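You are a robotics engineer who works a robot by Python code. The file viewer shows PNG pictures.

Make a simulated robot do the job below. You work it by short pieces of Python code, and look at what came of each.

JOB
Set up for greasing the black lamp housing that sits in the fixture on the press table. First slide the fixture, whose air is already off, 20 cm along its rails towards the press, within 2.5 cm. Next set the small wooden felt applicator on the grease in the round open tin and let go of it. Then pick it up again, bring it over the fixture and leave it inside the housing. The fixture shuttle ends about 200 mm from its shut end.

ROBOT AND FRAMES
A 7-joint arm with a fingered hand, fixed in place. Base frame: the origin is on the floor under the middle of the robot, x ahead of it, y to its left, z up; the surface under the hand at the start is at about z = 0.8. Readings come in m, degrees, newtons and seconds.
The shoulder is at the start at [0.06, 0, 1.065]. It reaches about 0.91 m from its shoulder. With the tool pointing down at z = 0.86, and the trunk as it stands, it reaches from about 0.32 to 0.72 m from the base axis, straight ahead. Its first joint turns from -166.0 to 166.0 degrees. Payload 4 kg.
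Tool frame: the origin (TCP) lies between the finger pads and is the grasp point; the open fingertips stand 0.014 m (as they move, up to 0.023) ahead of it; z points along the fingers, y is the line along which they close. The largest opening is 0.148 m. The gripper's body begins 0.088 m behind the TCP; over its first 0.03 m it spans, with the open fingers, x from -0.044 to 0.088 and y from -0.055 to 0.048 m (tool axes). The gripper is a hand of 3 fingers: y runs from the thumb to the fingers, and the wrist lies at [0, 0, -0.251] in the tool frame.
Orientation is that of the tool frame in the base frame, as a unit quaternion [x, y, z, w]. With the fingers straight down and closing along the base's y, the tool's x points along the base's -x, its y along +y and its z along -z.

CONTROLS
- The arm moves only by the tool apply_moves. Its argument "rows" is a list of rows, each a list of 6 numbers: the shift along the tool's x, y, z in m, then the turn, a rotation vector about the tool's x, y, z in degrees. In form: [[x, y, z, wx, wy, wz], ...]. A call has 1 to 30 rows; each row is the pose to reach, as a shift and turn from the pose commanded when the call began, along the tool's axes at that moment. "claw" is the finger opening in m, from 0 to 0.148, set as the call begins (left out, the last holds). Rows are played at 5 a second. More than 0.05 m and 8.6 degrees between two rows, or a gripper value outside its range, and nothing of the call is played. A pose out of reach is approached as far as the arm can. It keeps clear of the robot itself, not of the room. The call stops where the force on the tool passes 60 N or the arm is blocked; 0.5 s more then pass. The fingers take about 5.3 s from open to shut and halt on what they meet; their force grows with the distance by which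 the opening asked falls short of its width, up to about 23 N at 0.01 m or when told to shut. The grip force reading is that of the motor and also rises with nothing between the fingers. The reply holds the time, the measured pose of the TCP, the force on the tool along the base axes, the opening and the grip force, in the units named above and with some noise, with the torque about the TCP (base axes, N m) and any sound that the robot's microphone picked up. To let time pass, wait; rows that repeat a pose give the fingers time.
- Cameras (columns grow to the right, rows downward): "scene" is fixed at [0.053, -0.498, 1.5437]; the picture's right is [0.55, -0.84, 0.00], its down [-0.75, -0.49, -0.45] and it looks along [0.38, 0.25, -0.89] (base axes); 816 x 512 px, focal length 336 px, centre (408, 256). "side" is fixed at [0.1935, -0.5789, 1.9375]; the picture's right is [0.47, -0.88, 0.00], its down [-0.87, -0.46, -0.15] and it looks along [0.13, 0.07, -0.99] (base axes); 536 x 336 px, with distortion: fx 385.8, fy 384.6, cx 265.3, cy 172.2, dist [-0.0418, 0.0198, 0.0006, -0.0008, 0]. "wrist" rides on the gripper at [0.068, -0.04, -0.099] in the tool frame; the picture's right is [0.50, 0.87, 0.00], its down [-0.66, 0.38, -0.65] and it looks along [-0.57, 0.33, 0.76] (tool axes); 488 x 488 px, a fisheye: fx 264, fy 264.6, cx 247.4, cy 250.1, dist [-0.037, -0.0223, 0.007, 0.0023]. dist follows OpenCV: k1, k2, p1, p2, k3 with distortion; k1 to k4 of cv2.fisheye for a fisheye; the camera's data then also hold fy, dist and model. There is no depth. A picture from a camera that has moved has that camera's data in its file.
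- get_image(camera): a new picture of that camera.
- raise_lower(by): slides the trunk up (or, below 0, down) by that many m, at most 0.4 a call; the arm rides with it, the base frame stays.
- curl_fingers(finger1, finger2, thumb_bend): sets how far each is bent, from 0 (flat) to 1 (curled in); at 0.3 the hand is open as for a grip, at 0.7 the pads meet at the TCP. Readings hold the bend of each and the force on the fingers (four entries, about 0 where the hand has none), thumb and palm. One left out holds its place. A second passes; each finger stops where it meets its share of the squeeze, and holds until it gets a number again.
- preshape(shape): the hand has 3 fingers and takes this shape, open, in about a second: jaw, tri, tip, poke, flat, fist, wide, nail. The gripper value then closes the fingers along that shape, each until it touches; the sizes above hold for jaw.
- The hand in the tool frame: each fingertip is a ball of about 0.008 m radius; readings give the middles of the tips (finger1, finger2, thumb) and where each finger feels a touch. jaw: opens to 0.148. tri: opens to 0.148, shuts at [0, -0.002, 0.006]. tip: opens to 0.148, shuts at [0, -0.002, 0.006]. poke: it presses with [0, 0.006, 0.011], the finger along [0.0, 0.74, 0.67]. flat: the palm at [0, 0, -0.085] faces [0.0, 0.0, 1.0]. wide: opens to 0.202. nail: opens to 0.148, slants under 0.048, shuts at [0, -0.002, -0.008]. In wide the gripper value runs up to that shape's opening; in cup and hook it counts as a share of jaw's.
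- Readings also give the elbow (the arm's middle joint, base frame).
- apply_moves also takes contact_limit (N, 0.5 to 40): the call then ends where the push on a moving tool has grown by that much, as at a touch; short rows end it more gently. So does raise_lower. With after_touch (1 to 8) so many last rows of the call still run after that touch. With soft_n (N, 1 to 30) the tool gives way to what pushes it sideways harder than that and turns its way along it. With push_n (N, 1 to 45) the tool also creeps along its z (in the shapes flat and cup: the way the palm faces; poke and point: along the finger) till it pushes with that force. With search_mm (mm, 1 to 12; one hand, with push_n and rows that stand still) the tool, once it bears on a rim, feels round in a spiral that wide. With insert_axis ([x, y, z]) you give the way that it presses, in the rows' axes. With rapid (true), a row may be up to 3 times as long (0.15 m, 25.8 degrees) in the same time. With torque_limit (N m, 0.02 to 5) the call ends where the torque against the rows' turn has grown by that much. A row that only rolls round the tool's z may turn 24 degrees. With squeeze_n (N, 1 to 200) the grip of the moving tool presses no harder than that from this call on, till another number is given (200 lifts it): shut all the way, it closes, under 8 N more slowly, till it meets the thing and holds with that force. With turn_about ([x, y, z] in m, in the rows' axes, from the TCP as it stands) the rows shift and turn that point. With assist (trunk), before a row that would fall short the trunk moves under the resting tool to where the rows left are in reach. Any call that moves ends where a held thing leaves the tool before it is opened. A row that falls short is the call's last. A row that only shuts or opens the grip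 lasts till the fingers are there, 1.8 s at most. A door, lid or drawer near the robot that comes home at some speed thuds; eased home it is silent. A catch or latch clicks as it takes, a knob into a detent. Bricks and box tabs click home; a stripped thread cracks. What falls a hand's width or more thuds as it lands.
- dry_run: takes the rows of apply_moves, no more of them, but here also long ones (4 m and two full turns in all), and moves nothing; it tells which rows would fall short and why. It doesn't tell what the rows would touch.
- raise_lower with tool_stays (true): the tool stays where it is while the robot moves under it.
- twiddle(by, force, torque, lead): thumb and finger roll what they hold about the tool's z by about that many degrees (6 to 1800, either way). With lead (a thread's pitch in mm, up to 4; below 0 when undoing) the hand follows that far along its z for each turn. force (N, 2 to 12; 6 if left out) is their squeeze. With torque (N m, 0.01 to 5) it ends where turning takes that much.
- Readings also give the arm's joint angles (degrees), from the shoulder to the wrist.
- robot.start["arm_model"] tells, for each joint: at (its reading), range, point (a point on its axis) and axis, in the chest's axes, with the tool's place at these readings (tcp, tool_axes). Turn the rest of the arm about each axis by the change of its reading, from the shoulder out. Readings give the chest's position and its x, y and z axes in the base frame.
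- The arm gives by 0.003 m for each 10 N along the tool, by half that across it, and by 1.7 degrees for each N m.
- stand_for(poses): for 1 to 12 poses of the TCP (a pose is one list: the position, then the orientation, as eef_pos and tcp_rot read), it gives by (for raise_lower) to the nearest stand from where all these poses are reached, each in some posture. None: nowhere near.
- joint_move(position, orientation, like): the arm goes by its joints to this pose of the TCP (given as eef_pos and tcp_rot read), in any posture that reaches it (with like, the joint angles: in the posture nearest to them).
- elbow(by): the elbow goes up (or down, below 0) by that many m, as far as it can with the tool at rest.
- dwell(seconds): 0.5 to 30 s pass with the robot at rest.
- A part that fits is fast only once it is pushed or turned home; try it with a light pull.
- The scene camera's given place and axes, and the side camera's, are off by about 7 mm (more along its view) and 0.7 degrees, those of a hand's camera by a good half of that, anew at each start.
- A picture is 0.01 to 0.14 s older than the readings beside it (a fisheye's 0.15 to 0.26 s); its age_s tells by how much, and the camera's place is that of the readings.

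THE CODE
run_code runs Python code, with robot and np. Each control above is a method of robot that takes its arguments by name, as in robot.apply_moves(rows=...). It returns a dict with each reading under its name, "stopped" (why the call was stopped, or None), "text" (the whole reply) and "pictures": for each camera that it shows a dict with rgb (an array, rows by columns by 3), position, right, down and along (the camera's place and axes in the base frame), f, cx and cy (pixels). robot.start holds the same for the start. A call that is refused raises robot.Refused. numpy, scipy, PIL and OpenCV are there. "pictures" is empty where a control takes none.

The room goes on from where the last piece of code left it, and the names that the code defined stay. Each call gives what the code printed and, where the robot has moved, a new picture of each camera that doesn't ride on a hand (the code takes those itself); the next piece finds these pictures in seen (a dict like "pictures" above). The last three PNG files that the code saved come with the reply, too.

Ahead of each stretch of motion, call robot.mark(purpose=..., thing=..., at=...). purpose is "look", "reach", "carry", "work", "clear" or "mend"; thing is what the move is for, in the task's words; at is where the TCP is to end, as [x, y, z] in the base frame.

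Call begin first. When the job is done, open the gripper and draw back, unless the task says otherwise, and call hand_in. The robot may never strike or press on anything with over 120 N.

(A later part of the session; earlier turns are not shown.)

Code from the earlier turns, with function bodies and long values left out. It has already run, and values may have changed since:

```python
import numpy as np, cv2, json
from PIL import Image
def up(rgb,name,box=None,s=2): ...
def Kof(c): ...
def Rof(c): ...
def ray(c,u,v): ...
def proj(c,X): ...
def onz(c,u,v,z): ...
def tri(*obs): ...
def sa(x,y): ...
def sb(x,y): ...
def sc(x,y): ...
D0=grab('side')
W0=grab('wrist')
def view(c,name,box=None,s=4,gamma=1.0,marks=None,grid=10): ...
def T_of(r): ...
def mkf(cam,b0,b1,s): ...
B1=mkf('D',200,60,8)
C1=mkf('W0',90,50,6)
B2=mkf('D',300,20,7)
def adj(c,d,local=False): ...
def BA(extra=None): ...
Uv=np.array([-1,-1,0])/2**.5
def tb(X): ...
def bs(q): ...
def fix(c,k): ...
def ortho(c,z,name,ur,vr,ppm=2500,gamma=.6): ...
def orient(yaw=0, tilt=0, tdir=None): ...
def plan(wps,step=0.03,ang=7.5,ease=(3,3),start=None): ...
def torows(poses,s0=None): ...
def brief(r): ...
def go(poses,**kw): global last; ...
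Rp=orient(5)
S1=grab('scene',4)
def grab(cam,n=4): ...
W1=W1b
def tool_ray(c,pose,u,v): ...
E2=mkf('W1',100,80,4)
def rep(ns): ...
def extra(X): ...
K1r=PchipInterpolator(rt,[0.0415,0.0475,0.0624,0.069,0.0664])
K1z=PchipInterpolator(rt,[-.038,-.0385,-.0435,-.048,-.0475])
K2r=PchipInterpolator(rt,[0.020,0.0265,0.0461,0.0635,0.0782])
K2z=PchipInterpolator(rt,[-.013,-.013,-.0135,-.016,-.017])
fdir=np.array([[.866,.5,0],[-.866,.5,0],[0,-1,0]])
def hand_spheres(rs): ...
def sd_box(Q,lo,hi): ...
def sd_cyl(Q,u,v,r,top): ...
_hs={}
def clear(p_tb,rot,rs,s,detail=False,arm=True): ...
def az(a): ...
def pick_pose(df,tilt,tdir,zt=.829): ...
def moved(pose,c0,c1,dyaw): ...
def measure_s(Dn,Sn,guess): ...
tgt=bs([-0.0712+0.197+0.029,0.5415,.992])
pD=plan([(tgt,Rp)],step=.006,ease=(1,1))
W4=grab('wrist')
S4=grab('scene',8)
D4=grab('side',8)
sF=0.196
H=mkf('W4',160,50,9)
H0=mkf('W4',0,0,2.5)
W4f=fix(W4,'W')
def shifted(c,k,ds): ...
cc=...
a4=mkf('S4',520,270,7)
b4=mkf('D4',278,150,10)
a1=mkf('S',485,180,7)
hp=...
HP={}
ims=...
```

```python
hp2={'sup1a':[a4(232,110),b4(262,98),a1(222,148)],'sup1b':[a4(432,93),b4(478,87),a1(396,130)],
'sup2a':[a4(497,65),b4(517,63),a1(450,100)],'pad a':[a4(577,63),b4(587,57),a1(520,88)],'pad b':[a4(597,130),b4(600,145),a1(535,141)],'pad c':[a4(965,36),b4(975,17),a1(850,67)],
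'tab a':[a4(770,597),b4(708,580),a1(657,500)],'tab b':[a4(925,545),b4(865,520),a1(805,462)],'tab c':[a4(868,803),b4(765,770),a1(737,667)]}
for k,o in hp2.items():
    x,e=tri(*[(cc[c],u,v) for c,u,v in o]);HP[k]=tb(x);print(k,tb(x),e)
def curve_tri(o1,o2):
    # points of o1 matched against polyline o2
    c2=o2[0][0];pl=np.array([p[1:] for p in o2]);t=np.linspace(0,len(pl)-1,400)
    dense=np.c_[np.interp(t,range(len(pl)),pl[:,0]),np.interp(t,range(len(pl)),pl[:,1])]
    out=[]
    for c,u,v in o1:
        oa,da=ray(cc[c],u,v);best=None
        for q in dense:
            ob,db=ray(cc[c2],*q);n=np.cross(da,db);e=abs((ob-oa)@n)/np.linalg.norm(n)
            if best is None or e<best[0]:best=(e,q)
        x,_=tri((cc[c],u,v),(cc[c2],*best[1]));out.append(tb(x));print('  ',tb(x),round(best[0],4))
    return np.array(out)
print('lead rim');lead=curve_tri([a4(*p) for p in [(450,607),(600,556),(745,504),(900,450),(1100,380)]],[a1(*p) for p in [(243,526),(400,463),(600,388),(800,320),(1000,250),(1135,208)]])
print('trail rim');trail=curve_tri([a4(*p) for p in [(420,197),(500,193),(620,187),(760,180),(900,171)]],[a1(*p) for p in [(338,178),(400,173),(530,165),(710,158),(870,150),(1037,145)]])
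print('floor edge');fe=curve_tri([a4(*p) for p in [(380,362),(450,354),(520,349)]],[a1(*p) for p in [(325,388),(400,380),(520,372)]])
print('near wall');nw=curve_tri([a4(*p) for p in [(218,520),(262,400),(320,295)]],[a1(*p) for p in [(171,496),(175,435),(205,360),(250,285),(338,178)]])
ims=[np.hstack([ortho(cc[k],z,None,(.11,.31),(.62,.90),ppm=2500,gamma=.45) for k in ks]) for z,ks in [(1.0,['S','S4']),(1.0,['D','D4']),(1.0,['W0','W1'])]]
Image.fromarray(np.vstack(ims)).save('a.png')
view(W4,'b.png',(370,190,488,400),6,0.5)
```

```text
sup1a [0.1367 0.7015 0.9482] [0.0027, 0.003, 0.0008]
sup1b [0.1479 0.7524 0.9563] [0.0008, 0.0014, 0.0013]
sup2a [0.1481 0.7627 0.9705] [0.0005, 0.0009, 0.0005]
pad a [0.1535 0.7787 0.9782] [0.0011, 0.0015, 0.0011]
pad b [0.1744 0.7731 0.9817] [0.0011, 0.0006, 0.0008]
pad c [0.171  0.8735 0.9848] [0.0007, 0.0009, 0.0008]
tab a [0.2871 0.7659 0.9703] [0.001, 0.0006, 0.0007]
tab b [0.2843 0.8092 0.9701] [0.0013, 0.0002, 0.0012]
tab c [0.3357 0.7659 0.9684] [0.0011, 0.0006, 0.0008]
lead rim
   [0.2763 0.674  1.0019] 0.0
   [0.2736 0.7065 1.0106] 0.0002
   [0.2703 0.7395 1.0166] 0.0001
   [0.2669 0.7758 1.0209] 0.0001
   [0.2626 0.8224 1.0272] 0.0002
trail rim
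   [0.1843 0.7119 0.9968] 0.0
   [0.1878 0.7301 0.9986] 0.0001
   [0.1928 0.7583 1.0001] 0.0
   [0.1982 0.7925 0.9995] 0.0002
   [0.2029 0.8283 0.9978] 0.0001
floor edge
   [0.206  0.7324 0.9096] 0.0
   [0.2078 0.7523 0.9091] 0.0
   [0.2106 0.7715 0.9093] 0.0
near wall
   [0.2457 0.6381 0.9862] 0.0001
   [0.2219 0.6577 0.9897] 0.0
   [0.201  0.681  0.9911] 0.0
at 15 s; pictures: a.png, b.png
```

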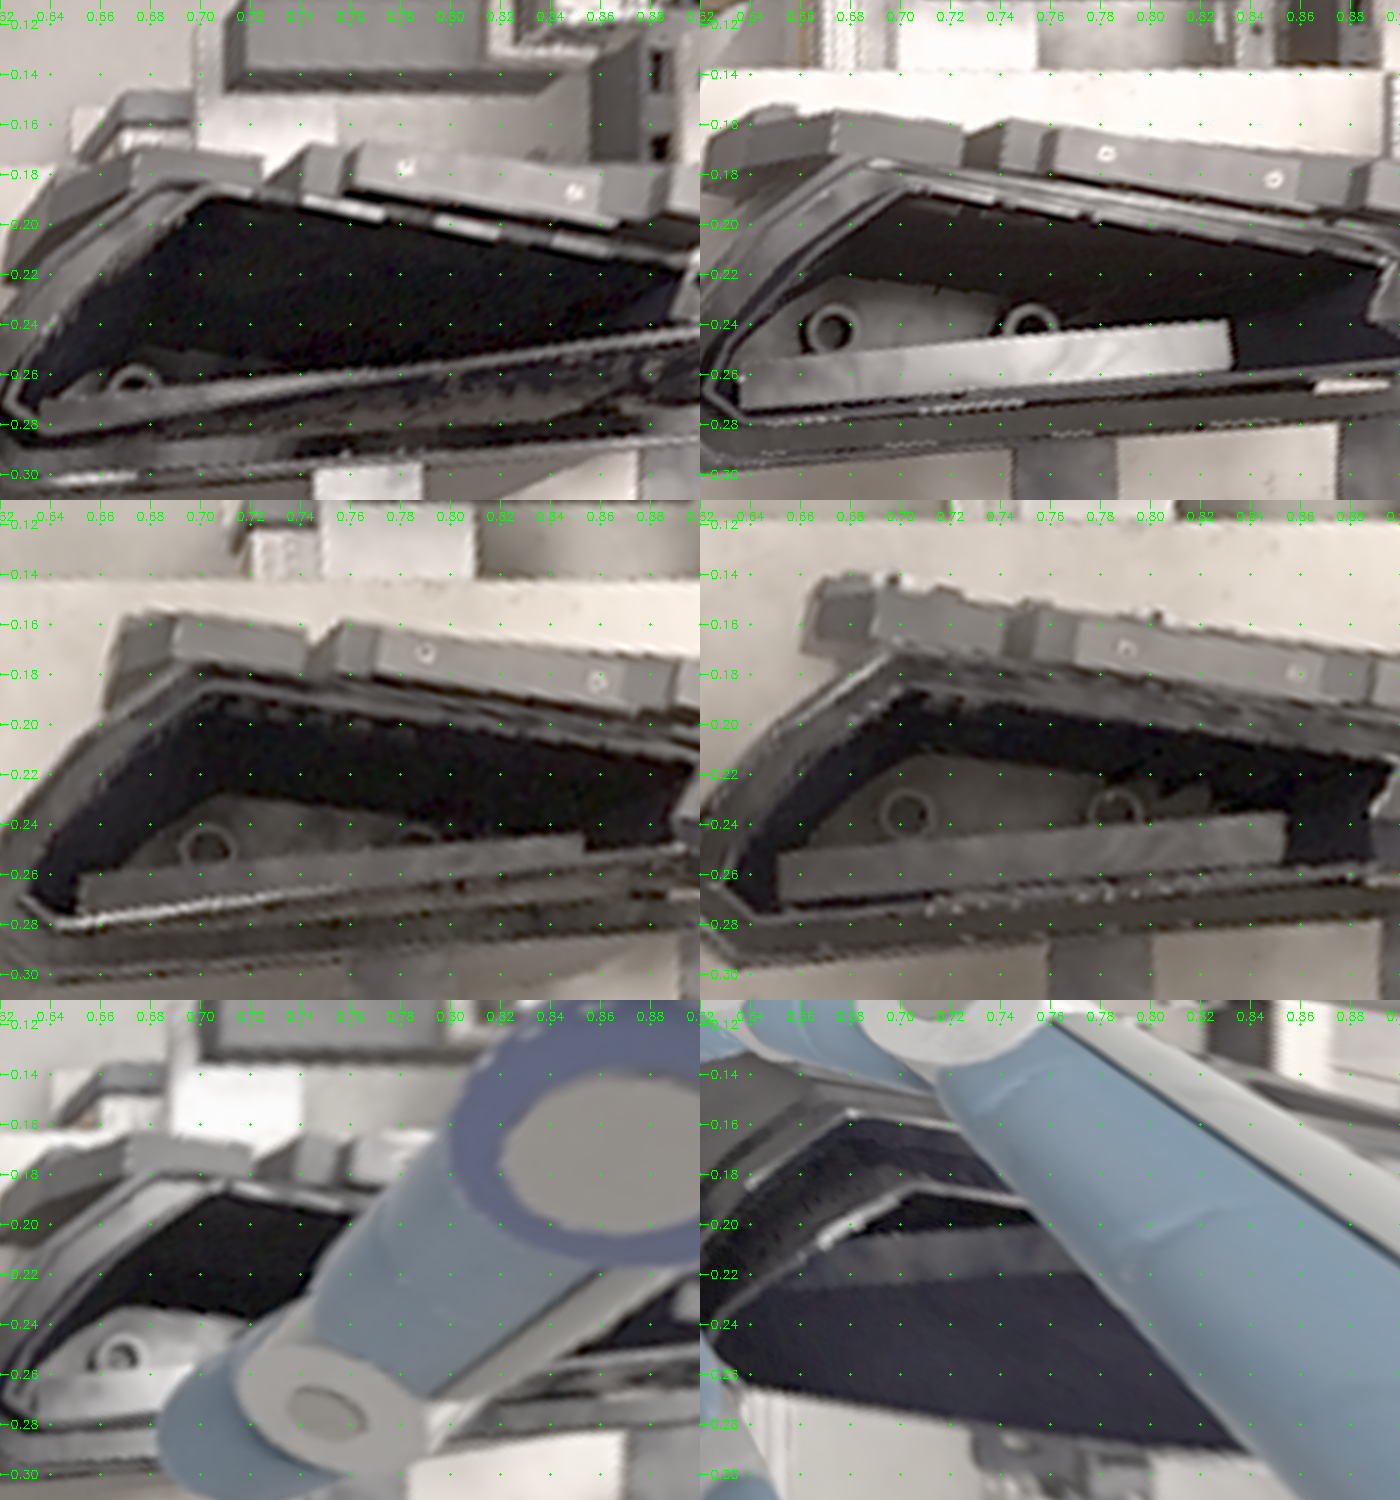

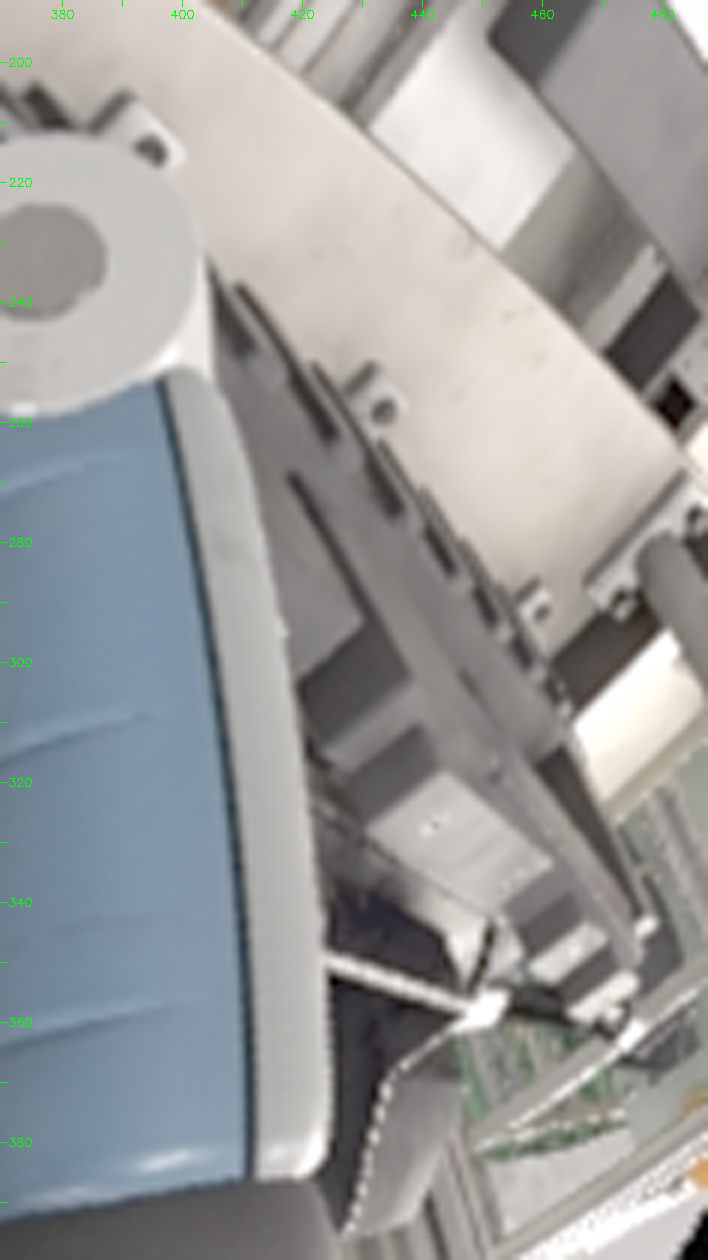

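```python
from scipy.spatial import cKDTree
def quad(a,b,c,d,h=.0015):
    a,b,c,d=map(np.array,(a,b,c,d));n=int(max(np.linalg.norm(b-a),np.linalg.norm(c-d))/h)+2;m=int(max(np.linalg.norm(d-a),np.linalg.norm(c-b))/h)+2
    s,t=np.meshgrid(np.linspace(0,1,n),np.linspace(0,1,m));s=s.reshape(-1,1);t=t.reshape(-1,1)
    return (a*(1-s)+b*s)*(1-t)+(d*(1-s)+c*s)*t
def strip(A,B): return np.vstack([quad(A[i],A[i+1],B[i+1],B[i]) for i in range(len(A)-1)])
trR=[(.2658,.631,.987),(.247,.640,.987),(.2235,.659,.99),(.2025,.682,.993),(.1865,.706,.998),(.1945,.758,1.0),(.2048,.828,.999),(.216,.90,.995)]
trF=[(.258,.668,.909),(.245,.673,.909),(.228,.686,.909),(.214,.704,.909),(.2045,.723,.909),(.209,.76,.909),(.218,.828,.909),(.226,.88,.909)]
trO=[(.266,.607,.965),(.237,.619,.965),(.21,.641,.968),(.19,.665,.972),(.166,.702,.978),(.176,.76,.982),(.187,.83,.984),(.198,.90,.984)]
ldR=[(.2658,.631,.987),(.275,.645,.985),(.2745,.674,1.002),(.272,.7065,1.011),(.2685,.74,1.017),(.265,.776,1.021),(.261,.822,1.027),(.2555,.88,1.032)]
ldF=[(.258,.668,.909),(.267,.675,.909),(.266,.69,.909),(.265,.71,.909),(.262,.74,.909),(.259,.776,.909),(.255,.822,.909),(.25,.88,.909)]
def box_top(u0,v0,u1,v1,w,z):
    a,b=(u0,v0,z),(u1,v1,z);c,d=(u1+w,v1-.003,z),(u0+w,v0-.003,z);lo=lambda p:(p[0],p[1],.875)
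    return np.vstack([quad(a,b,c,d),quad(a,b,lo(b),lo(a)),quad(a,d,lo(d),lo(a))])
HC={'trail':strip(trR,trF),'flange':np.vstack([strip(trR,trO),strip(trO,[(a,b,.875) for a,b,c in trO])]),'lead':strip(ldR,ldF),
'ledge':quad((.2498,.657,.954),(.2326,.869,.954),(.2536,.869,.954),(.2706,.657,.954)),
'sup':np.vstack([box_top(.138,.70,.147,.753,.021,.957),box_top(.147,.762,.150,.778,.021,.971),box_top(.152,.777,.169,.874,.022,.984)]),
'tab':quad((.287,.766,.971),(.284,.81,.971),(.336,.81,.971),(.336,.766,.971))}
HT={k:cKDTree(v) for k,v in HC.items()}
def hand_spheres(rs):
    S=[];N=[]
    for i,(d,r) in enumerate(zip(fdir,rs)):
        if r>.09: ch=[(.109,-.012,.008),(.095,-.029,.0095),(.074,-.054,.0115),(.04,-.087,.011)]
        else: ch=[(r,.006,.008),(float(K2r(r)),float(K2z(r)),.0095),(float(K1r(r)),float(K1z(r)),.0115),(.039,-.085,.011)]
        for a,b in zip(ch[:-1],ch[1:]):
            for t in np.linspace(0,1,6):
                q=np.array(a)*(1-t)+np.array(b)*t;S.append([*(d*q[0]+[0,0,q[1]]),q[2]]);N.append(['f1','f2','th'][i])
    for z,rr in [(-.091,.01),(-.091,.025),(-.093,.043),(-.11,.043),(-.13,.04)]:
        for a in np.radians(np.arange(0,360,12)): S.append([rr*np.cos(a),rr*np.sin(a),z,.006]);N.append('body')
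    for z in np.arange(-.15,-.24,-.015): S.append([0,0,z,.037]);N.append('wrist')
    S.append([0,0,-.251,.042]);N.append('wrist')
    S.append([.072,-.042,-.105,.02]);N.append('cam');S.append([.052,-.03,-.112,.012]);N.append('cam')
    return np.array(S),np.array(N)
_hs.clear()
def hclear(p,rot,rs):
    key=tuple(np.round(rs,4))
    if key not in _hs:_hs[key]=hand_spheres(rs)
    S,N=_hs[key];Q=np.array(p)+tb(rot.apply(S[:,:3]));out={}
    for k,t in HT.items():
        d=t.query(Q,distance_upper_bound=.08)[0]-S[:,3];out[k]=(round(float(min(d.min(),.05)),4),str(N[d.argmin()]))
    return out
L=.05;BH=.037
def block_pts(c,beta):
    a=az(beta);b=az(beta+90);c=np.array(c);cs=[c+a*i*.025+b*j*.0175 for i,j in [(1,1),(1,-1),(-1,-1),(-1,1),(1,1)]]
    return strip(cs,[x+[0,0,.1] for x in cs])
def two_pose(c,idle_az,idle,tilt,zt=.029):
    psi=idle_az-[-60,60,180][idle]
    rot=orient(psi,tilt,idle_az+180)
    mid=-fdir[idle]*.019+[0,0,.006]
    return np.array(c)+[0,0,zt]-tb(rot.apply(mid)),rot
def rs_of(idle,r,ri): return [ri if i==idle else r for i in range(3)]
for c,b in [((.2235,.756,.909),1),((.2225,.72,.919),-3),((.2225,.735,.919),0)]:
    B=block_pts(c,b);print(c,b,'block',{k:round(float(HT[k].query(B)[0].min()),4) for k in ['trail','ledge']})
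    for ri in [.082,.109]:
        for tilt in [-10,-5,0,5,10]:
            print('  ',ri,tilt,hclear(*two_pose(c,b-90,0,tilt),rs_of(0,.043,ri)))
```

```text
(0.2235, 0.756, 0.909) 1 block {'trail': 0.0001, 'ledge': 0.0002}
   0.082 -10 {'trail': (0.009, 'f2'), 'flange': (0.009, 'f2'), 'lead': (0.0196, 'f2'), 'ledge': (0.0022, 'f2'), 'sup': (0.0066, 'f1'), 'tab': (0.0457, 'f2')}
   0.082 -5 {'trail': (0.0093, 'f2'), 'flange': (0.0147, 'f2'), 'lead': (0.0151, 'f2'), 'ledge': (0.0008, 'f2'), 'sup': (0.0059, 'f1'), 'tab': (0.042, 'f2')}
   0.082 0 {'trail': (0.0093, 'f2'), 'flange': (0.0203, 'f2'), 'lead': (0.0106, 'f2'), 'ledge': (-0.0009, 'f2'), 'sup': (0.0058, 'f1'), 'tab': (0.038, 'f2')}
   0.082 5 {'trail': (0.0093, 'f2'), 'flange': (0.0241, 'f1'), 'lead': (0.0062, 'f2'), 'ledge': (-0.0027, 'f2'), 'sup': (0.0064, 'f1'), 'tab': (0.0335, 'f2')}
   0.082 10 {'trail': (0.0092, 'f2'), 'flange': (0.0239, 'f1'), 'lead': (0.0019, 'f2'), 'ledge': (-0.0044, 'f2'), 'sup': (0.0076, 'f1'), 'tab': (0.0289, 'f2')}
   0.109 -10 {'trail': (0.009, 'f2'), 'flange': (0.009, 'f2'), 'lead': (0.0196, 'f2'), 'ledge': (0.0022, 'f2'), 'sup': (0.0156, 'f1'), 'tab': (0.0457, 'f2')}
   0.109 -5 {'trail': (0.0093, 'f2'), 'flange': (0.0147, 'f2'), 'lead': (0.0151, 'f2'), 'ledge': (0.0008, 'f2'), 'sup': (0.0172, 'f1'), 'tab': (0.042, 'f2')}
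   0.109 0 {'trail': (0.0093, 'f2'), 'flange': (0.0203, 'f2'), 'lead': (0.0106, 'f2'), 'ledge': (-0.0009, 'f2'), 'sup': (0.0194, 'f1'), 'tab': (0.038, 'f2')}
   0.109 5 {'trail': (0.0093, 'f2'), 'flange': (0.0258, 'f2'), 'lead': (0.0062, 'f2'), 'ledge': (-0.0027, 'f2'), 'sup': (0.0218, 'f1'), 'tab': (0.0335, 'f2')}
   0.109 10 {'trail': (0.0092, 'f2'), 'flange': (0.0291, 'f1'), 'lead': (0.0019, 'f2'), 'ledge': (-0.0044, 'f2'), 'sup': (0.0239, 'f1'), 'tab': (0.0289, 'f2')}
(0.2225, 0.72, 0.919) -3 block {'trail': 0.0002, 'ledge': 0.004}
   0.082 -10 {'trail': (-0.0009, 'th'), 'flange': (-0.0008, 'th'), 'lead': (0.0283, 'f2'), 'ledge': (0.01, 'f2'), 'sup': (0.0065, 'f1'), 'tab': (0.05, 'f2')}
   0.082 -5 {'trail': (-0.001, 'th'), 'flange': (0.0018, 'th'), 'lead': (0.0237, 'f2'), 'ledge': (0.0092, 'f2'), 'sup': (0.0076, 'f1'), 'tab': (0.05, 'f2')}
   0.082 0 {'trail': (-0.001, 'th'), 'flange': (0.0042, 'th'), 'lead': (0.0192, 'f2'), 'ledge': (0.0084, 'f2'), 'sup': (0.0082, 'f1'), 'tab': (0.0476, 'f2')}
   0.082 5 {'trail': (-0.0011, 'th'), 'flange': (0.0066, 'th'), 'lead': (0.0148, 'f2'), 'ledge': (0.0072, 'f2'), 'sup': (0.0093, 'f1'), 'tab': (0.0437, 'f2')}
   0.082 10 {'trail': (-0.0011, 'th'), 'flange': (0.0089, 'th'), 'lead': (0.0104, 'f2'), 'ledge': (0.0061, 'f2'), 'sup': (0.0111, 'f1'), 'tab': (0.0396, 'f2')}
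   0.109 -10 {'trail': (-0.0009, 'th'), 'flange': (-0.0008, 'th'), 'lead': (0.0283, 'f2'), 'ledge': (0.01, 'f2'), 'sup': (0.0234, 'f1'), 'tab': (0.05, 'f2')}
   0.109 -5 {'trail': (-0.001, 'th'), 'flange': (0.0018, 'th'), 'lead': (0.0237, 'f2'), 'ledge': (0.0092, 'f2'), 'sup': (0.027, 'f1'), 'tab': (0.05, 'f2')}
   0.109 0 {'trail': (-0.001, 'th'), 'flange': (0.0042, 'th'), 'lead': (0.0192, 'f2'), 'ledge': (0.0084, 'f2'), 'sup': (0.0312, 'f1'), 'tab': (0.0476, 'f2')}
   0.109 5 {'trail': (-0.0011, 'th'), 'flange': (0.0066, 'th'), 'lead': (0.0148, 'f2'), 'ledge': (0.0072, 'f2'), 'sup': (0.0358, 'f1'), 'tab': (0.0437, 'f2')}
   0.109 10 {'trail': (-0.0011, 'th'), 'flange': (0.0089, 'th'), 'lead': (0.0104, 'f2'), 'ledge': (0.0061, 'f2'), 'sup': (0.0408, 'f1'), 'tab': (0.0396, 'f2')}
(0.2225, 0.735, 0.919) 0 block {'trail': 0.0001, 'ledge': 0.0016}
   0.082 -10 {'trail': (0.0063, 'th'), 'flange': (0.0064, 'th'), 'lead': (0.024, 'f2'), 'ledge': (0.0068, 'f2'), 'sup': (0.01, 'f1'), 'tab': (0.05, 'f2')}
   0.082 -5 {'trail': (0.0067, 'th'), 'flange': (0.0093, 'th'), 'lead': (0.0195, 'f2'), 'ledge': (0.006, 'f2'), 'sup': (0.0112, 'f1'), 'tab': (0.0475, 'f2')}
   0.082 0 {'trail': (0.0066, 'th'), 'flange': (0.0122, 'th'), 'lead': (0.015, 'f2'), 'ledge': (0.0052, 'f2'), 'sup': (0.0116, 'f1'), 'tab': (0.044, 'f2')}
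   0.082 5 {'trail': (0.0066, 'th'), 'flange': (0.015, 'th'), 'lead': (0.0105, 'f2'), 'ledge': (0.0042, 'f2'), 'sup': (0.0128, 'f1'), 'tab': (0.0403, 'f2')}
   0.082 10 {'trail': (0.0065, 'th'), 'flange': (0.0177, 'th'), 'lead': (0.0062, 'f2'), 'ledge': (0.003, 'f2'), 'sup': (0.0143, 'f1'), 'tab': (0.0362, 'f2')}
   0.109 -10 {'trail': (0.0063, 'th'), 'flange': (0.0064, 'th'), 'lead': (0.024, 'f2'), 'ledge': (0.0068, 'f2'), 'sup': (0.0265, 'f1'), 'tab': (0.05, 'f2')}
   0.109 -5 {'trail': (0.0067, 'th'), 'flange': (0.0093, 'th'), 'lead': (0.0195, 'f2'), 'ledge': (0.006, 'f2'), 'sup': (0.0299, 'f1'), 'tab': (0.0475, 'f2')}
   0.109 0 {'trail': (0.0066, 'th'), 'flange': (0.0122, 'th'), 'lead': (0.015, 'f2'), 'ledge': (0.0052, 'f2'), 'sup': (0.0338, 'f1'), 'tab': (0.044, 'f2')}
   0.109 5 {'trail': (0.0066, 'th'), 'flange': (0.015, 'th'), 'lead': (0.0105, 'f2'), 'ledge': (0.0042, 'f2'), 'sup': (0.0382, 'f1'), 'tab': (0.0403, 'f2')}
   0.109 10 {'trail': (0.0065, 'th'), 'flange': (0.0177, 'th'), 'lead': (0.0062, 'f2'), 'ledge': (0.003, 'f2'), 'sup': (0.0415, 'f1'), 'tab': (0.0362, 'f2')}
at 15 s; pictures: none, as the robot has not moved
```

```python
near=np.array([.1007,.4784,0]);c0=near+az(5)*.025+[0,0,.8];c1=np.array([.3948,.538,.824])
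print('second grasp')
for beta in range(-70,61,10):
    row=[]
    for side,idle in [(-90,0),(-90,2),(90,1),(90,2),(-90,1),(90,0)]:
        row.append((side,idle,[round(clear(*two_pose(c1,beta+side,idle,t),rs_of(idle,.044,.07),sF),3) for t in (0,5,10)]))
    print(beta,row)
print('first')
for df in [.015,.018,.022,.026]:
    best=[]
    for tilt,tdir in [(0,180)]+[(t,d) for t in [4,8,12,16,20,25,30] for d in [120,150,180,210,240]]:
        pp=pick_pose(df,tilt,tdir,zt=.826);ro=[.036,.036,.036]
        a=clear(*pp,ro,sF)
        if a<.003: continue
        for dy in range(-70,71,5):
            b=clear(*moved(pp,c0,c1,dy),ro,sF)
            best.append((round(min(a,b),4),round(a,4),round(b,4),'beta',5+dy,tilt,tdir))
    best.sort(reverse=True);print(df);[print('   ',b) for b in [x for x in best if x[4]<0][:4]+[x for x in best if x[4]>0][:4]]
```

```text
second grasp
-70 [(-90, 0, [-0.009, -0.007, -0.007]), (-90, 2, [-0.007, -0.007, -0.007]), (90, 1, [-0.013, -0.014, -0.014]), (90, 2, [-0.013, -0.014, -0.014]), (-90, 1, [-0.007, -0.007, -0.007]), (90, 0, [-0.013, -0.014, -0.014])]
-60 [(-90, 0, [-0.006, -0.003, -0.002]), (-90, 2, [-0.004, -0.007, -0.017]), (90, 1, [-0.011, -0.012, -0.013]), (90, 2, [-0.011, -0.012, -0.013]), (-90, 1, [-0.004, -0.003, -0.002]), (90, 0, [-0.011, -0.012, -0.013])]
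-50 [(-90, 0, [0.002, 0.003, 0.004]), (-90, 2, [-0.011, -0.014, -0.016]), (90, 1, [-0.007, -0.008, -0.01]), (90, 2, [-0.007, -0.008, -0.01]), (-90, 1, [0.002, 0.003, 0.004]), (90, 0, [-0.007, -0.008, -0.01])]
-40 [(-90, 0, [0.002, 0.007, 0.011]), (-90, 2, [-0.02, -0.009, -0.006]), (90, 1, [-0.003, -0.005, -0.007]), (90, 2, [-0.003, -0.005, -0.007]), (-90, 1, [0.002, 0.007, 0.011]), (90, 0, [-0.003, -0.005, -0.007])]
-30 [(-90, 0, [-0.001, 0.005, 0.013]), (-90, 2, [-0.007, 0.001, 0.006]), (90, 1, [0.002, -0.0, -0.002]), (90, 2, [0.002, -0.0, -0.002]), (-90, 1, [-0.001, 0.005, 0.013]), (90, 0, [0.002, -0.0, -0.002])]
-20 [(-90, 0, [-0.003, 0.004, 0.008]), (-90, 2, [-0.003, 0.004, 0.008]), (90, 1, [0.001, 0.003, 0.003]), (90, 2, [0.008, 0.006, 0.003]), (-90, 1, [-0.003, 0.004, 0.008]), (90, 0, [0.008, 0.006, 0.003])]
-10 [(-90, 0, [-0.007, -0.007, -0.006]), (-90, 2, [-0.007, -0.007, -0.006]), (90, 1, [-0.01, -0.01, -0.006]), (90, 2, [0.016, 0.011, 0.008]), (-90, 1, [-0.007, -0.007, -0.006]), (90, 0, [0.015, 0.013, 0.01])]
0 [(-90, 0, [-0.015, -0.015, -0.014]), (-90, 2, [-0.015, -0.015, -0.014]), (90, 1, [-0.02, -0.022, -0.016]), (90, 2, [0.001, 0.0, 0.002]), (-90, 1, [-0.015, -0.015, -0.014]), (90, 0, [0.023, 0.021, 0.009])]
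10 [(-90, 0, [-0.014, -0.015, -0.015]), (-90, 2, [-0.014, -0.015, -0.015]), (90, 1, [-0.02, -0.023, -0.017]), (90, 2, [-0.009, -0.003, 0.005]), (-90, 1, [-0.014, -0.015, -0.015]), (90, 0, [0.031, 0.022, 0.009])]
20 [(-90, 0, [-0.014, -0.015, -0.014]), (-90, 2, [-0.014, -0.015, -0.014]), (90, 1, [-0.011, -0.011, -0.007]), (90, 2, [-0.006, 0.004, 0.01]), (-90, 1, [-0.014, -0.015, -0.014]), (90, 0, [0.024, 0.022, 0.01])]
30 [(-90, 0, [-0.014, -0.015, -0.014]), (-90, 2, [-0.014, -0.015, -0.014]), (90, 1, [0.0, 0.001, 0.005]), (90, 2, [0.007, 0.015, 0.011]), (-90, 1, [-0.014, -0.015, -0.014]), (90, 0, [0.016, 0.015, 0.011])]
40 [(-90, 0, [-0.014, -0.015, -0.014]), (-90, 2, [-0.014, -0.015, -0.014]), (90, 1, [0.009, 0.007, 0.005]), (90, 2, [0.009, 0.007, 0.005]), (-90, 1, [-0.014, -0.015, -0.014]), (90, 0, [0.009, 0.007, 0.005])]
50 [(-90, 0, [-0.019, -0.015, -0.014]), (-90, 2, [-0.014, -0.015, -0.014]), (90, 1, [0.002, -0.0, -0.002]), (90, 2, [0.002, -0.0, -0.002]), (-90, 1, [-0.014, -0.015, -0.014]), (90, 0, [0.002, -0.0, -0.002])]
60 [(-90, 0, [-0.012, -0.014, -0.016]), (-90, 2, [-0.012, -0.011, -0.01]), (90, 1, [-0.006, -0.008, -0.009]), (90, 2, [-0.006, -0.008, -0.009]), (-90, 1, [-0.012, -0.011, -0.01]), (90, 0, [-0.006, -0.008, -0.009])]
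first
0.015
    (0.0203, 0.0215, 0.0203, 'beta', -65, 30, 120)
    (0.014, 0.0186, 0.014, 'beta', -65, 25, 120)
    (0.0126, 0.0132, 0.0126, 'beta', -45, 8, 240)
    (0.0122, 0.0122, 0.0128, 'beta', -45, 4, 180)
    (0.0074, 0.0279, 0.0074, 'beta', 65, 30, 150)
    (0.0067, 0.0252, 0.0067, 'beta', 60, 25, 150)
    (0.006, 0.0279, 0.006, 'beta', 60, 30, 150)
    (0.0054, 0.0224, 0.0054, 'beta', 55, 20, 150)
0.018
    (0.0188, 0.0188, 0.0226, 'beta', -65, 30, 120)
    (0.0144, 0.0157, 0.0144, 'beta', -65, 25, 120)
    (0.014, 0.0188, 0.014, 'beta', -60, 30, 120)
    (0.0115, 0.0115, 0.0115, 'beta', -45, 8, 150)
    (0.0085, 0.025, 0.0085, 'beta', 60, 30, 150)
    (0.0079, 0.0194, 0.0079, 'beta', 55, 20, 150)
    (0.0076, 0.0222, 0.0076, 'beta', 60, 25, 150)
    (0.0073, 0.0222, 0.0073, 'beta', 55, 25, 150)
0.022
    (0.0153, 0.0153, 0.0235, 'beta', -65, 30, 120)
    (0.0153, 0.0153, 0.0165, 'beta', -60, 30, 120)
    (0.012, 0.012, 0.0151, 'beta', -65, 25, 120)
    (0.0094, 0.0153, 0.0094, 'beta', -55, 30, 120)
    (0.0119, 0.0211, 0.0119, 'beta', 60, 30, 150)
    (0.0105, 0.0183, 0.0105, 'beta', 55, 25, 150)
    (0.0099, 0.0211, 0.0099, 'beta', 55, 30, 150)
    (0.0089, 0.0154, 0.0089, 'beta', 50, 20, 150)
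0.026
    (0.0121, 0.0121, 0.0212, 'beta', -65, 30, 120)
    (0.0121, 0.0121, 0.0176, 'beta', -60, 30, 120)
    (0.0118, 0.0121, 0.0118, 'beta', -55, 30, 120)
    (0.0084, 0.0084, 0.0162, 'beta', -65, 25, 120)
    (0.0131, 0.0171, 0.0131, 'beta', 55, 30, 150)
    (0.0124, 0.0171, 0.0124, 'beta', 60, 30, 150)
    (0.0115, 0.0143, 0.0115, 'beta', 50, 25, 150)
    (0.0112, 0.0171, 0.0112, 'beta', 50, 30, 150)
at 15 s; pictures: none, as the robot has not moved
```

```python
pp=pick_pose(.018,8,205,zt=.828);print(pp[0],clear(*pp,[.036]*3,sF,True))
Rg=pp[1]
back=[(bs([u,v,.992]),Rp) for u,v in [(.152,.5418),(.148,.5424),(.144,.543),(.140,.5435),(.1365,.544),(.1335,.544),(.131,.5438),(.129,.543),(.1272,.5405),(.126,.535)]]
pre=pp[0]+[-.003,-.012,.052]
rest=plan([(bs([.122,.50,.99]),orient(5,1,205)),(bs([.106,.464,.965]),orient(5,5,205)),(bs([.098,.462,.925]),Rg),(bs(pre),Rg)],step=.02,ease=(1,2),start=back[-1])
pE=back+rest;print(len(pE))
for i,(p,r) in enumerate(pE):
    rr=min(.036,.002+.014*.2*(i+1));print(i,tb(p),round(rr,3),clear(tb(p),r,[max(rr,.026),max(rr,.008),max(rr,.008)],sF,True))
print(robot.dry_run(rows=torows(pE+[(bs(pp[0]),Rg)]))['text'])
```

```text
[0.1007 0.4811 0.832 ] {'plate': (0.0128, 'f2'), 'footNT': (0.0182, 'f2'), 'postNT': (0.0233, 'body')}
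20
0 [0.152  0.5418 0.992 ] 0.005 {'postNT': (-0.0046, 'f1')}
1 [0.148  0.5424 0.992 ] 0.008 {'postNT': (-0.0049, 'f1')}
2 [0.144 0.543 0.992] 0.01 {'postNT': (-0.0039, 'f1')}
3 [0.14   0.5435 0.992 ] 0.013 {'postNT': (-0.002, 'f1')}
4 [0.1365 0.544  0.992 ] 0.016 {'postNT': (0.0003, 'f1')}
5 [0.1335 0.544  0.992 ] 0.019 {'postNT': (0.0023, 'f1')}
6 [0.131  0.5438 0.992 ] 0.022 {'postNT': (0.004, 'f1')}
7 [0.129 0.543 0.992] 0.024 {'postNT': (0.0051, 'f1')}
8 [0.1272 0.5405 0.992 ] 0.027 {'postNT': (0.0065, 'f1')}
9 [0.126 0.535 0.992] 0.03 {'postNT': (0.0082, 'f1')}
10 [0.1255 0.5252 0.9918] 0.033 {'postNT': (0.0098, 'f1')}
11 [0.1231 0.5058 0.9906] 0.036 {'postNT': (0.0195, 'f1')}
12 [0.1184 0.4873 0.9863] 0.036 {'postNT': (0.0258, 'body')}
13 [0.1117 0.4717 0.9767] 0.036 {'postNT': (0.0291, 'body')}
14 [0.1047 0.4636 0.961 ] 0.036 {}
15 [0.0999 0.4623 0.942 ] 0.036 {}
16 [0.098  0.462  0.9225] 0.036 {}
17 [0.0978 0.4644 0.9031] 0.036 {}
18 [0.0977 0.4673 0.8903] 0.036 {}
19 [0.0977 0.4691 0.884 ] 0.036 {}
every row is in reach
fingertips at the last pose, as now bent (base frame): [[0.293, -0.397, 0.821], [0.275, -0.412, 0.835], [0.266, -0.409, 0.83]]
at 15 s; pictures: scene, side
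```

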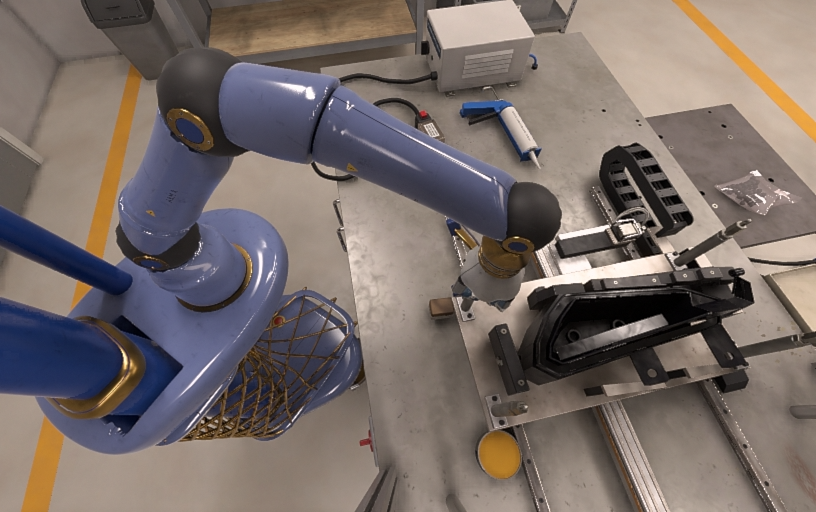

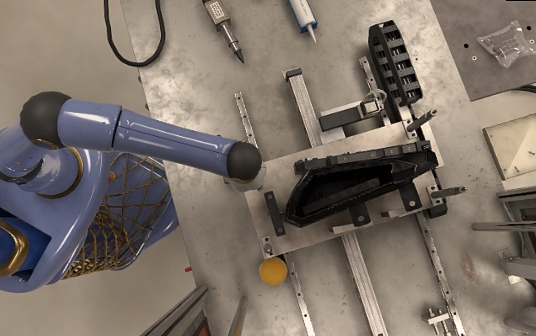

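```python
robot.mark(purpose='clear',thing='fixture',at=back[-1][0].tolist())
r6=go(back,claw=0.057)
rad=[np.hypot(*t[:2]) for t in r6['fingertips']]
if not r6['stopped'] and min(rad)>.026 and np.linalg.norm(r6['wrist_force'])<4:
    robot.mark(purpose='reach',thing='felt applicator',at=bs(pp[0]).tolist())
    r7=go(rest)
W5=grab('wrist');S5=grab('scene');D5=grab('side')
print(measure_s(D5,S5,.19))
def bcorners(c,beta,h=BH):
    a=az(beta);b=az(beta+90);c=np.array(c)
    return np.array([c+a*i*.025+b*j*.0175+[0,0,z] for z in (0,h) for i,j in [(1,1),(1,-1),(-1,-1),(-1,1)]])
mk=np.vstack([bcorners(c0,5),[[-.1+sF,.525,.875],[-.0897+sF,.5474,.882]],[[-.1215+.06*i,.5895,.82] for i in range(4)]])
view(W5,'a.png',None,2.5,0.7,marks=proj(fix(W5,'W'),bs(mk)),grid=20)
view(W5,'b.png',(200,130,380,290),6,0.7,marks=proj(fix(W5,'W'),bs(mk)))
```

```text
t 17.3 stopped None | pos tb [0.127  0.5356 0.9935] cmd tb [0.126 0.535 0.992] rot err [-0.04  0.11 -0.12] F tb [0.1 0.6 0.3]
t: 17.3
eef_pos: [0.2889, -0.4685, 0.9935]
tcp_rot: [0.94, 0.341, -0.001, 0.0]
wrist_force: [0.4, -0.5, 0.3]
ft_torque: [0.01, 0.02, 0.02]
grip_width: 0.0565
grasp_force: 0.2
shape: jaw
bend: [0.54, 0.55, 0.55]
finger forces: [0.0, 0.0, 0.0, 0.0, 0.1, 0.0]
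fingertips: [[0.0313, 0.0182, 0.0053], [-0.032, 0.0178, 0.0061], [0.0005, -0.0357, 0.006]]
joint angles: [51.0, 32.8, -19.3, 80.7, 11.1, 68.4, -21.4]
elbow: [0.1826, -0.1718, 1.3274]
joints allow a turn about the tool's z of: [220.0, -190.0]
trunk travel left (down, up): [-0.5, 0.09]
chest position: [-0.0002, -0.0007, 1.0631]
chest axes: [[1.0, 0.0, 0.0001], [0.0, 1.0, -0.0001], [-0.0001, 0.0001, 1.0]]
t 19.7 stopped None | pos tb [0.0971 0.4687 0.8832] cmd tb [0.0977 0.4691 0.884 ] rot err [0.15 0.18 0.1 ] F tb [0.4 0.6 0.7]
t: 19.7
eef_pos: [0.2628, -0.4001, 0.8832]
tcp_rot: [0.937, 0.342, -0.001, 0.068]
wrist_force: [0.2, -0.7, 0.7]
ft_torque: [0.02, -0.01, 0.0]
grip_width: 0.0565
grasp_force: 0.1
shape: jaw
bend: [0.54, 0.55, 0.55]
finger forces: [0.1, 0.0, 0.0, 0.0, 0.1, 0.1]
fingertips: [[0.0329, 0.0182, 0.0058], [-0.032, 0.0178, 0.0061], [0.0005, -0.0357, 0.006]]
joint angles: [47.8, 26.3, -17.8, 114.0, 12.2, 33.6, -23.0]
elbow: [0.171, -0.1424, 1.3516]
joints allow a turn about the tool's z of: [240.0, -210.0]
trunk travel left (down, up): [-0.5, 0.09]
chest position: [-0.0002, -0.0009, 1.0631]
chest axes: [[1.0, 0.0, 0.0], [0.0, 1.0, 0.0001], [0.0, -0.0001, 1.0]]
[('D', 'scr2', 0.1964, 0.8), ('D', 'tab1', 0.1956, 0.98), ('D', 's2', 0.1964, 0.82), ('D', 's3', 0.1948, 0.77), ('S', 'scr2', 0.1788, 0.72), ('S', 'tab1', 0.2072, 0.41), ('S', 's2', 0.1972, 0.83), ('S', 's3', 0.1964, 0.76)]
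at 20 s; pictures: scene, side, a.png, b.png
```

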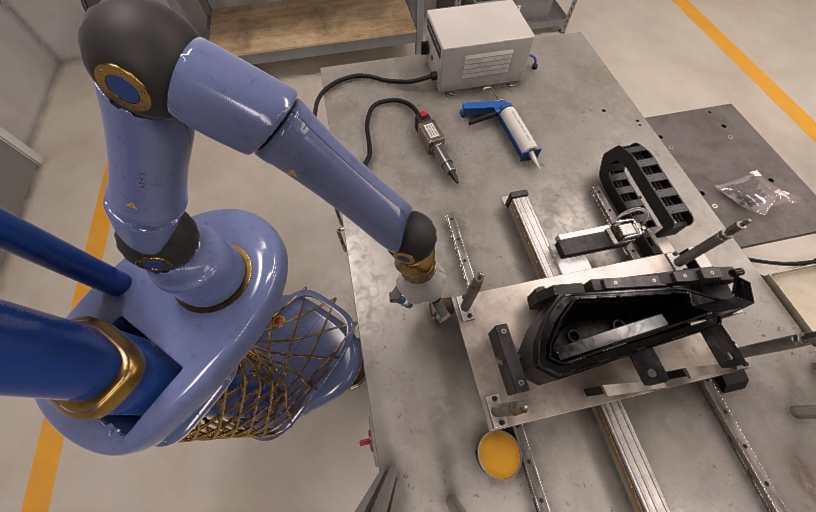

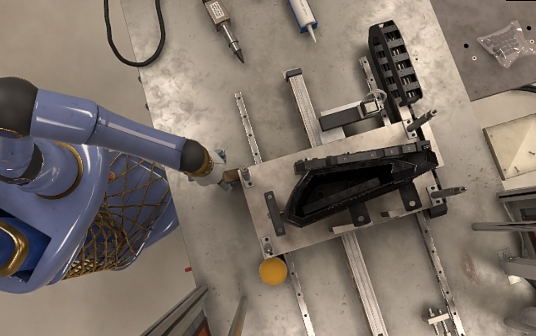

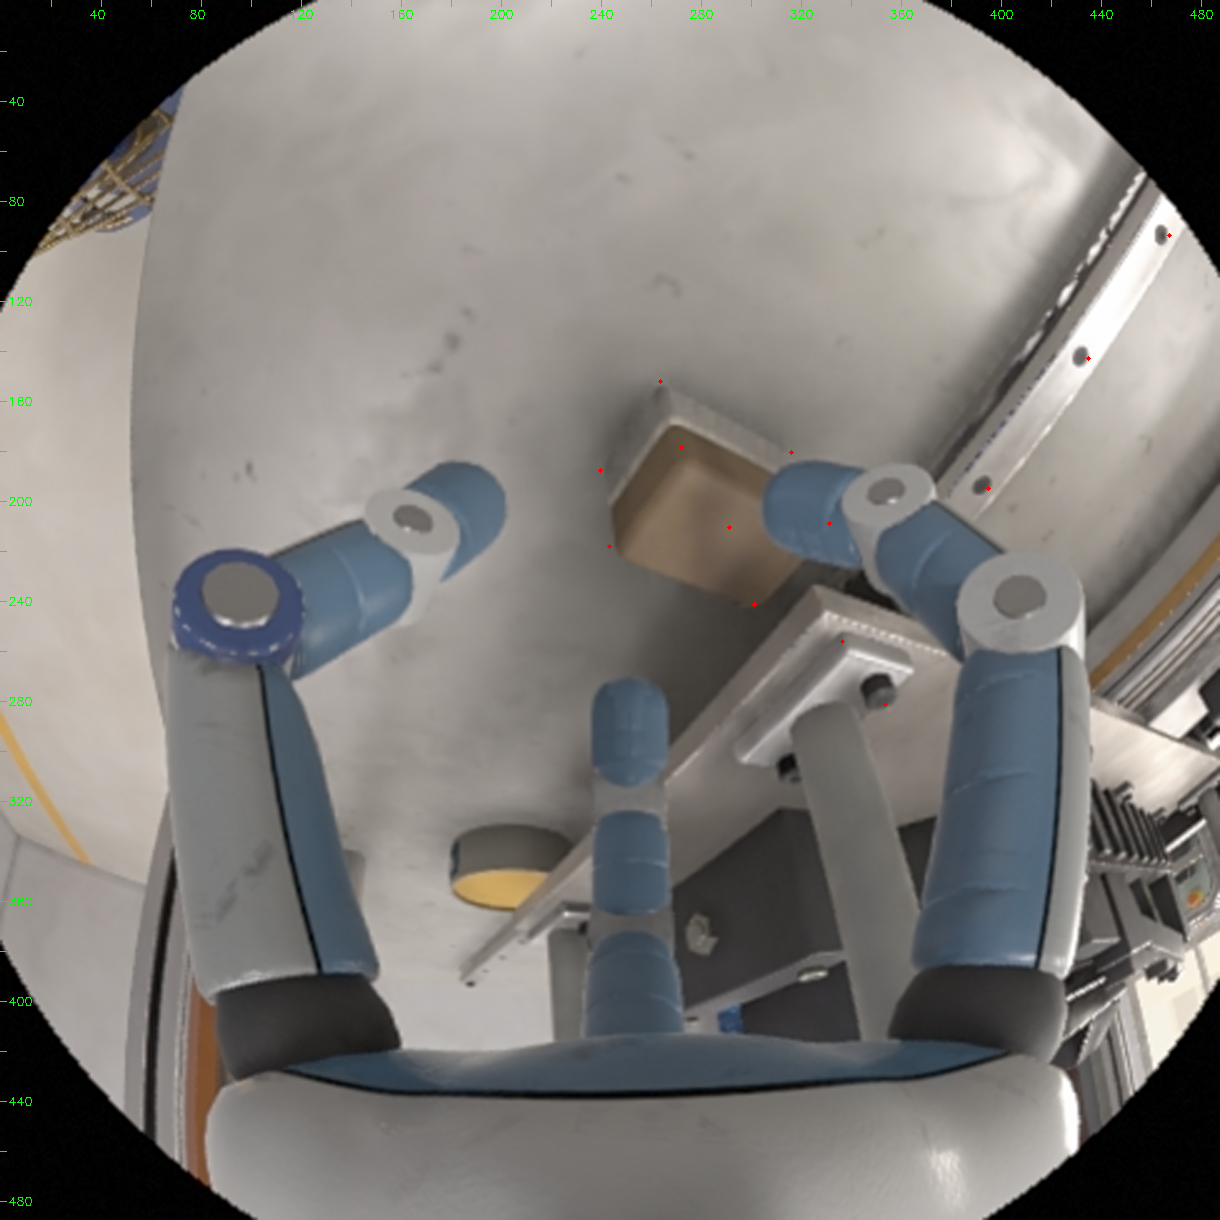

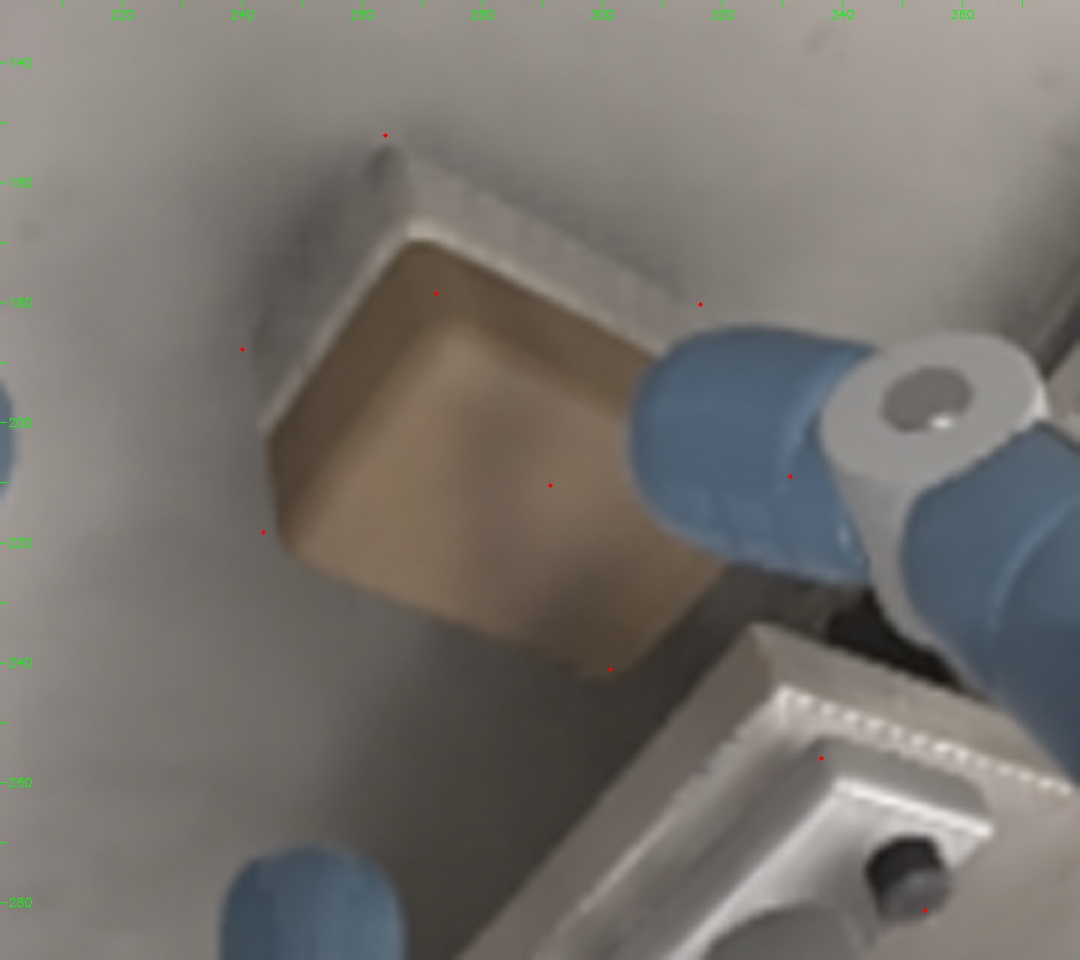

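```python
I=mkf('W5',200,130,6);I0=mkf('W5',0,0,2.5)
W5f=fix(W5,'W')
for nm,p,z in [('h',I0(982,485),.82),('h',I0(1080,356),.82),('h',I0(1161,234),.82),('boundary',I(300,385),.82),('boundary',I(380,278),.82),('boundary',I(460,252),.82),('boundary',I(640,350),.82),('top +U edge',I(340,583),.839),('top +U edge',I(560,668),.839),('far edge',I(690,600),.839),('plate',I(783,693),.865),('plate lo',I(757,624),.855)]:
    print(nm,tb(onz(W5f,*p[1:],z)))
a=np.hstack([ortho(W5f,.82,None,(.06,.14),(.46,.55),ppm=5000,gamma=.7),ortho(W5f,.84,None,(.06,.14),(.46,.55),ppm=5000,gamma=.7),ortho(W4f,.838,None,(.06,.14),(.46,.55),ppm=5000,gamma=.7)]);Image.fromarray(a).save('a.png')
th=np.radians(np.arange(0,360,15));tin=lambda z,r=.039,c=(.3948,.538):np.c_[c[0]+r*np.cos(th),c[1]+r*np.sin(th),np.full(len(th),z)]
view(W5,'b.png',(165,315,245,380),12,0.7,marks=proj(W5f,bs(np.vstack([tin(.8),tin(.827)]))))
```

```text
h [0.0588 0.586  0.82  ]
h [0.0003 0.5856 0.82  ]
h [-0.0585  0.5858  0.82  ]
boundary [0.1088 0.4787 0.82  ]
boundary [0.0921 0.4807 0.82  ]
boundary [0.0855 0.4873 0.82  ]
boundary [0.0883 0.5138 0.82  ]
top +U edge [0.1204 0.4873 0.839 ]
top +U edge [0.123  0.5188 0.839 ]
far edge [0.1073 0.528  0.839 ]
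plate [0.0971 0.5246 0.865 ]
plate lo [0.0967 0.5244 0.855 ]
at 20 s; pictures: a.png, b.png
```

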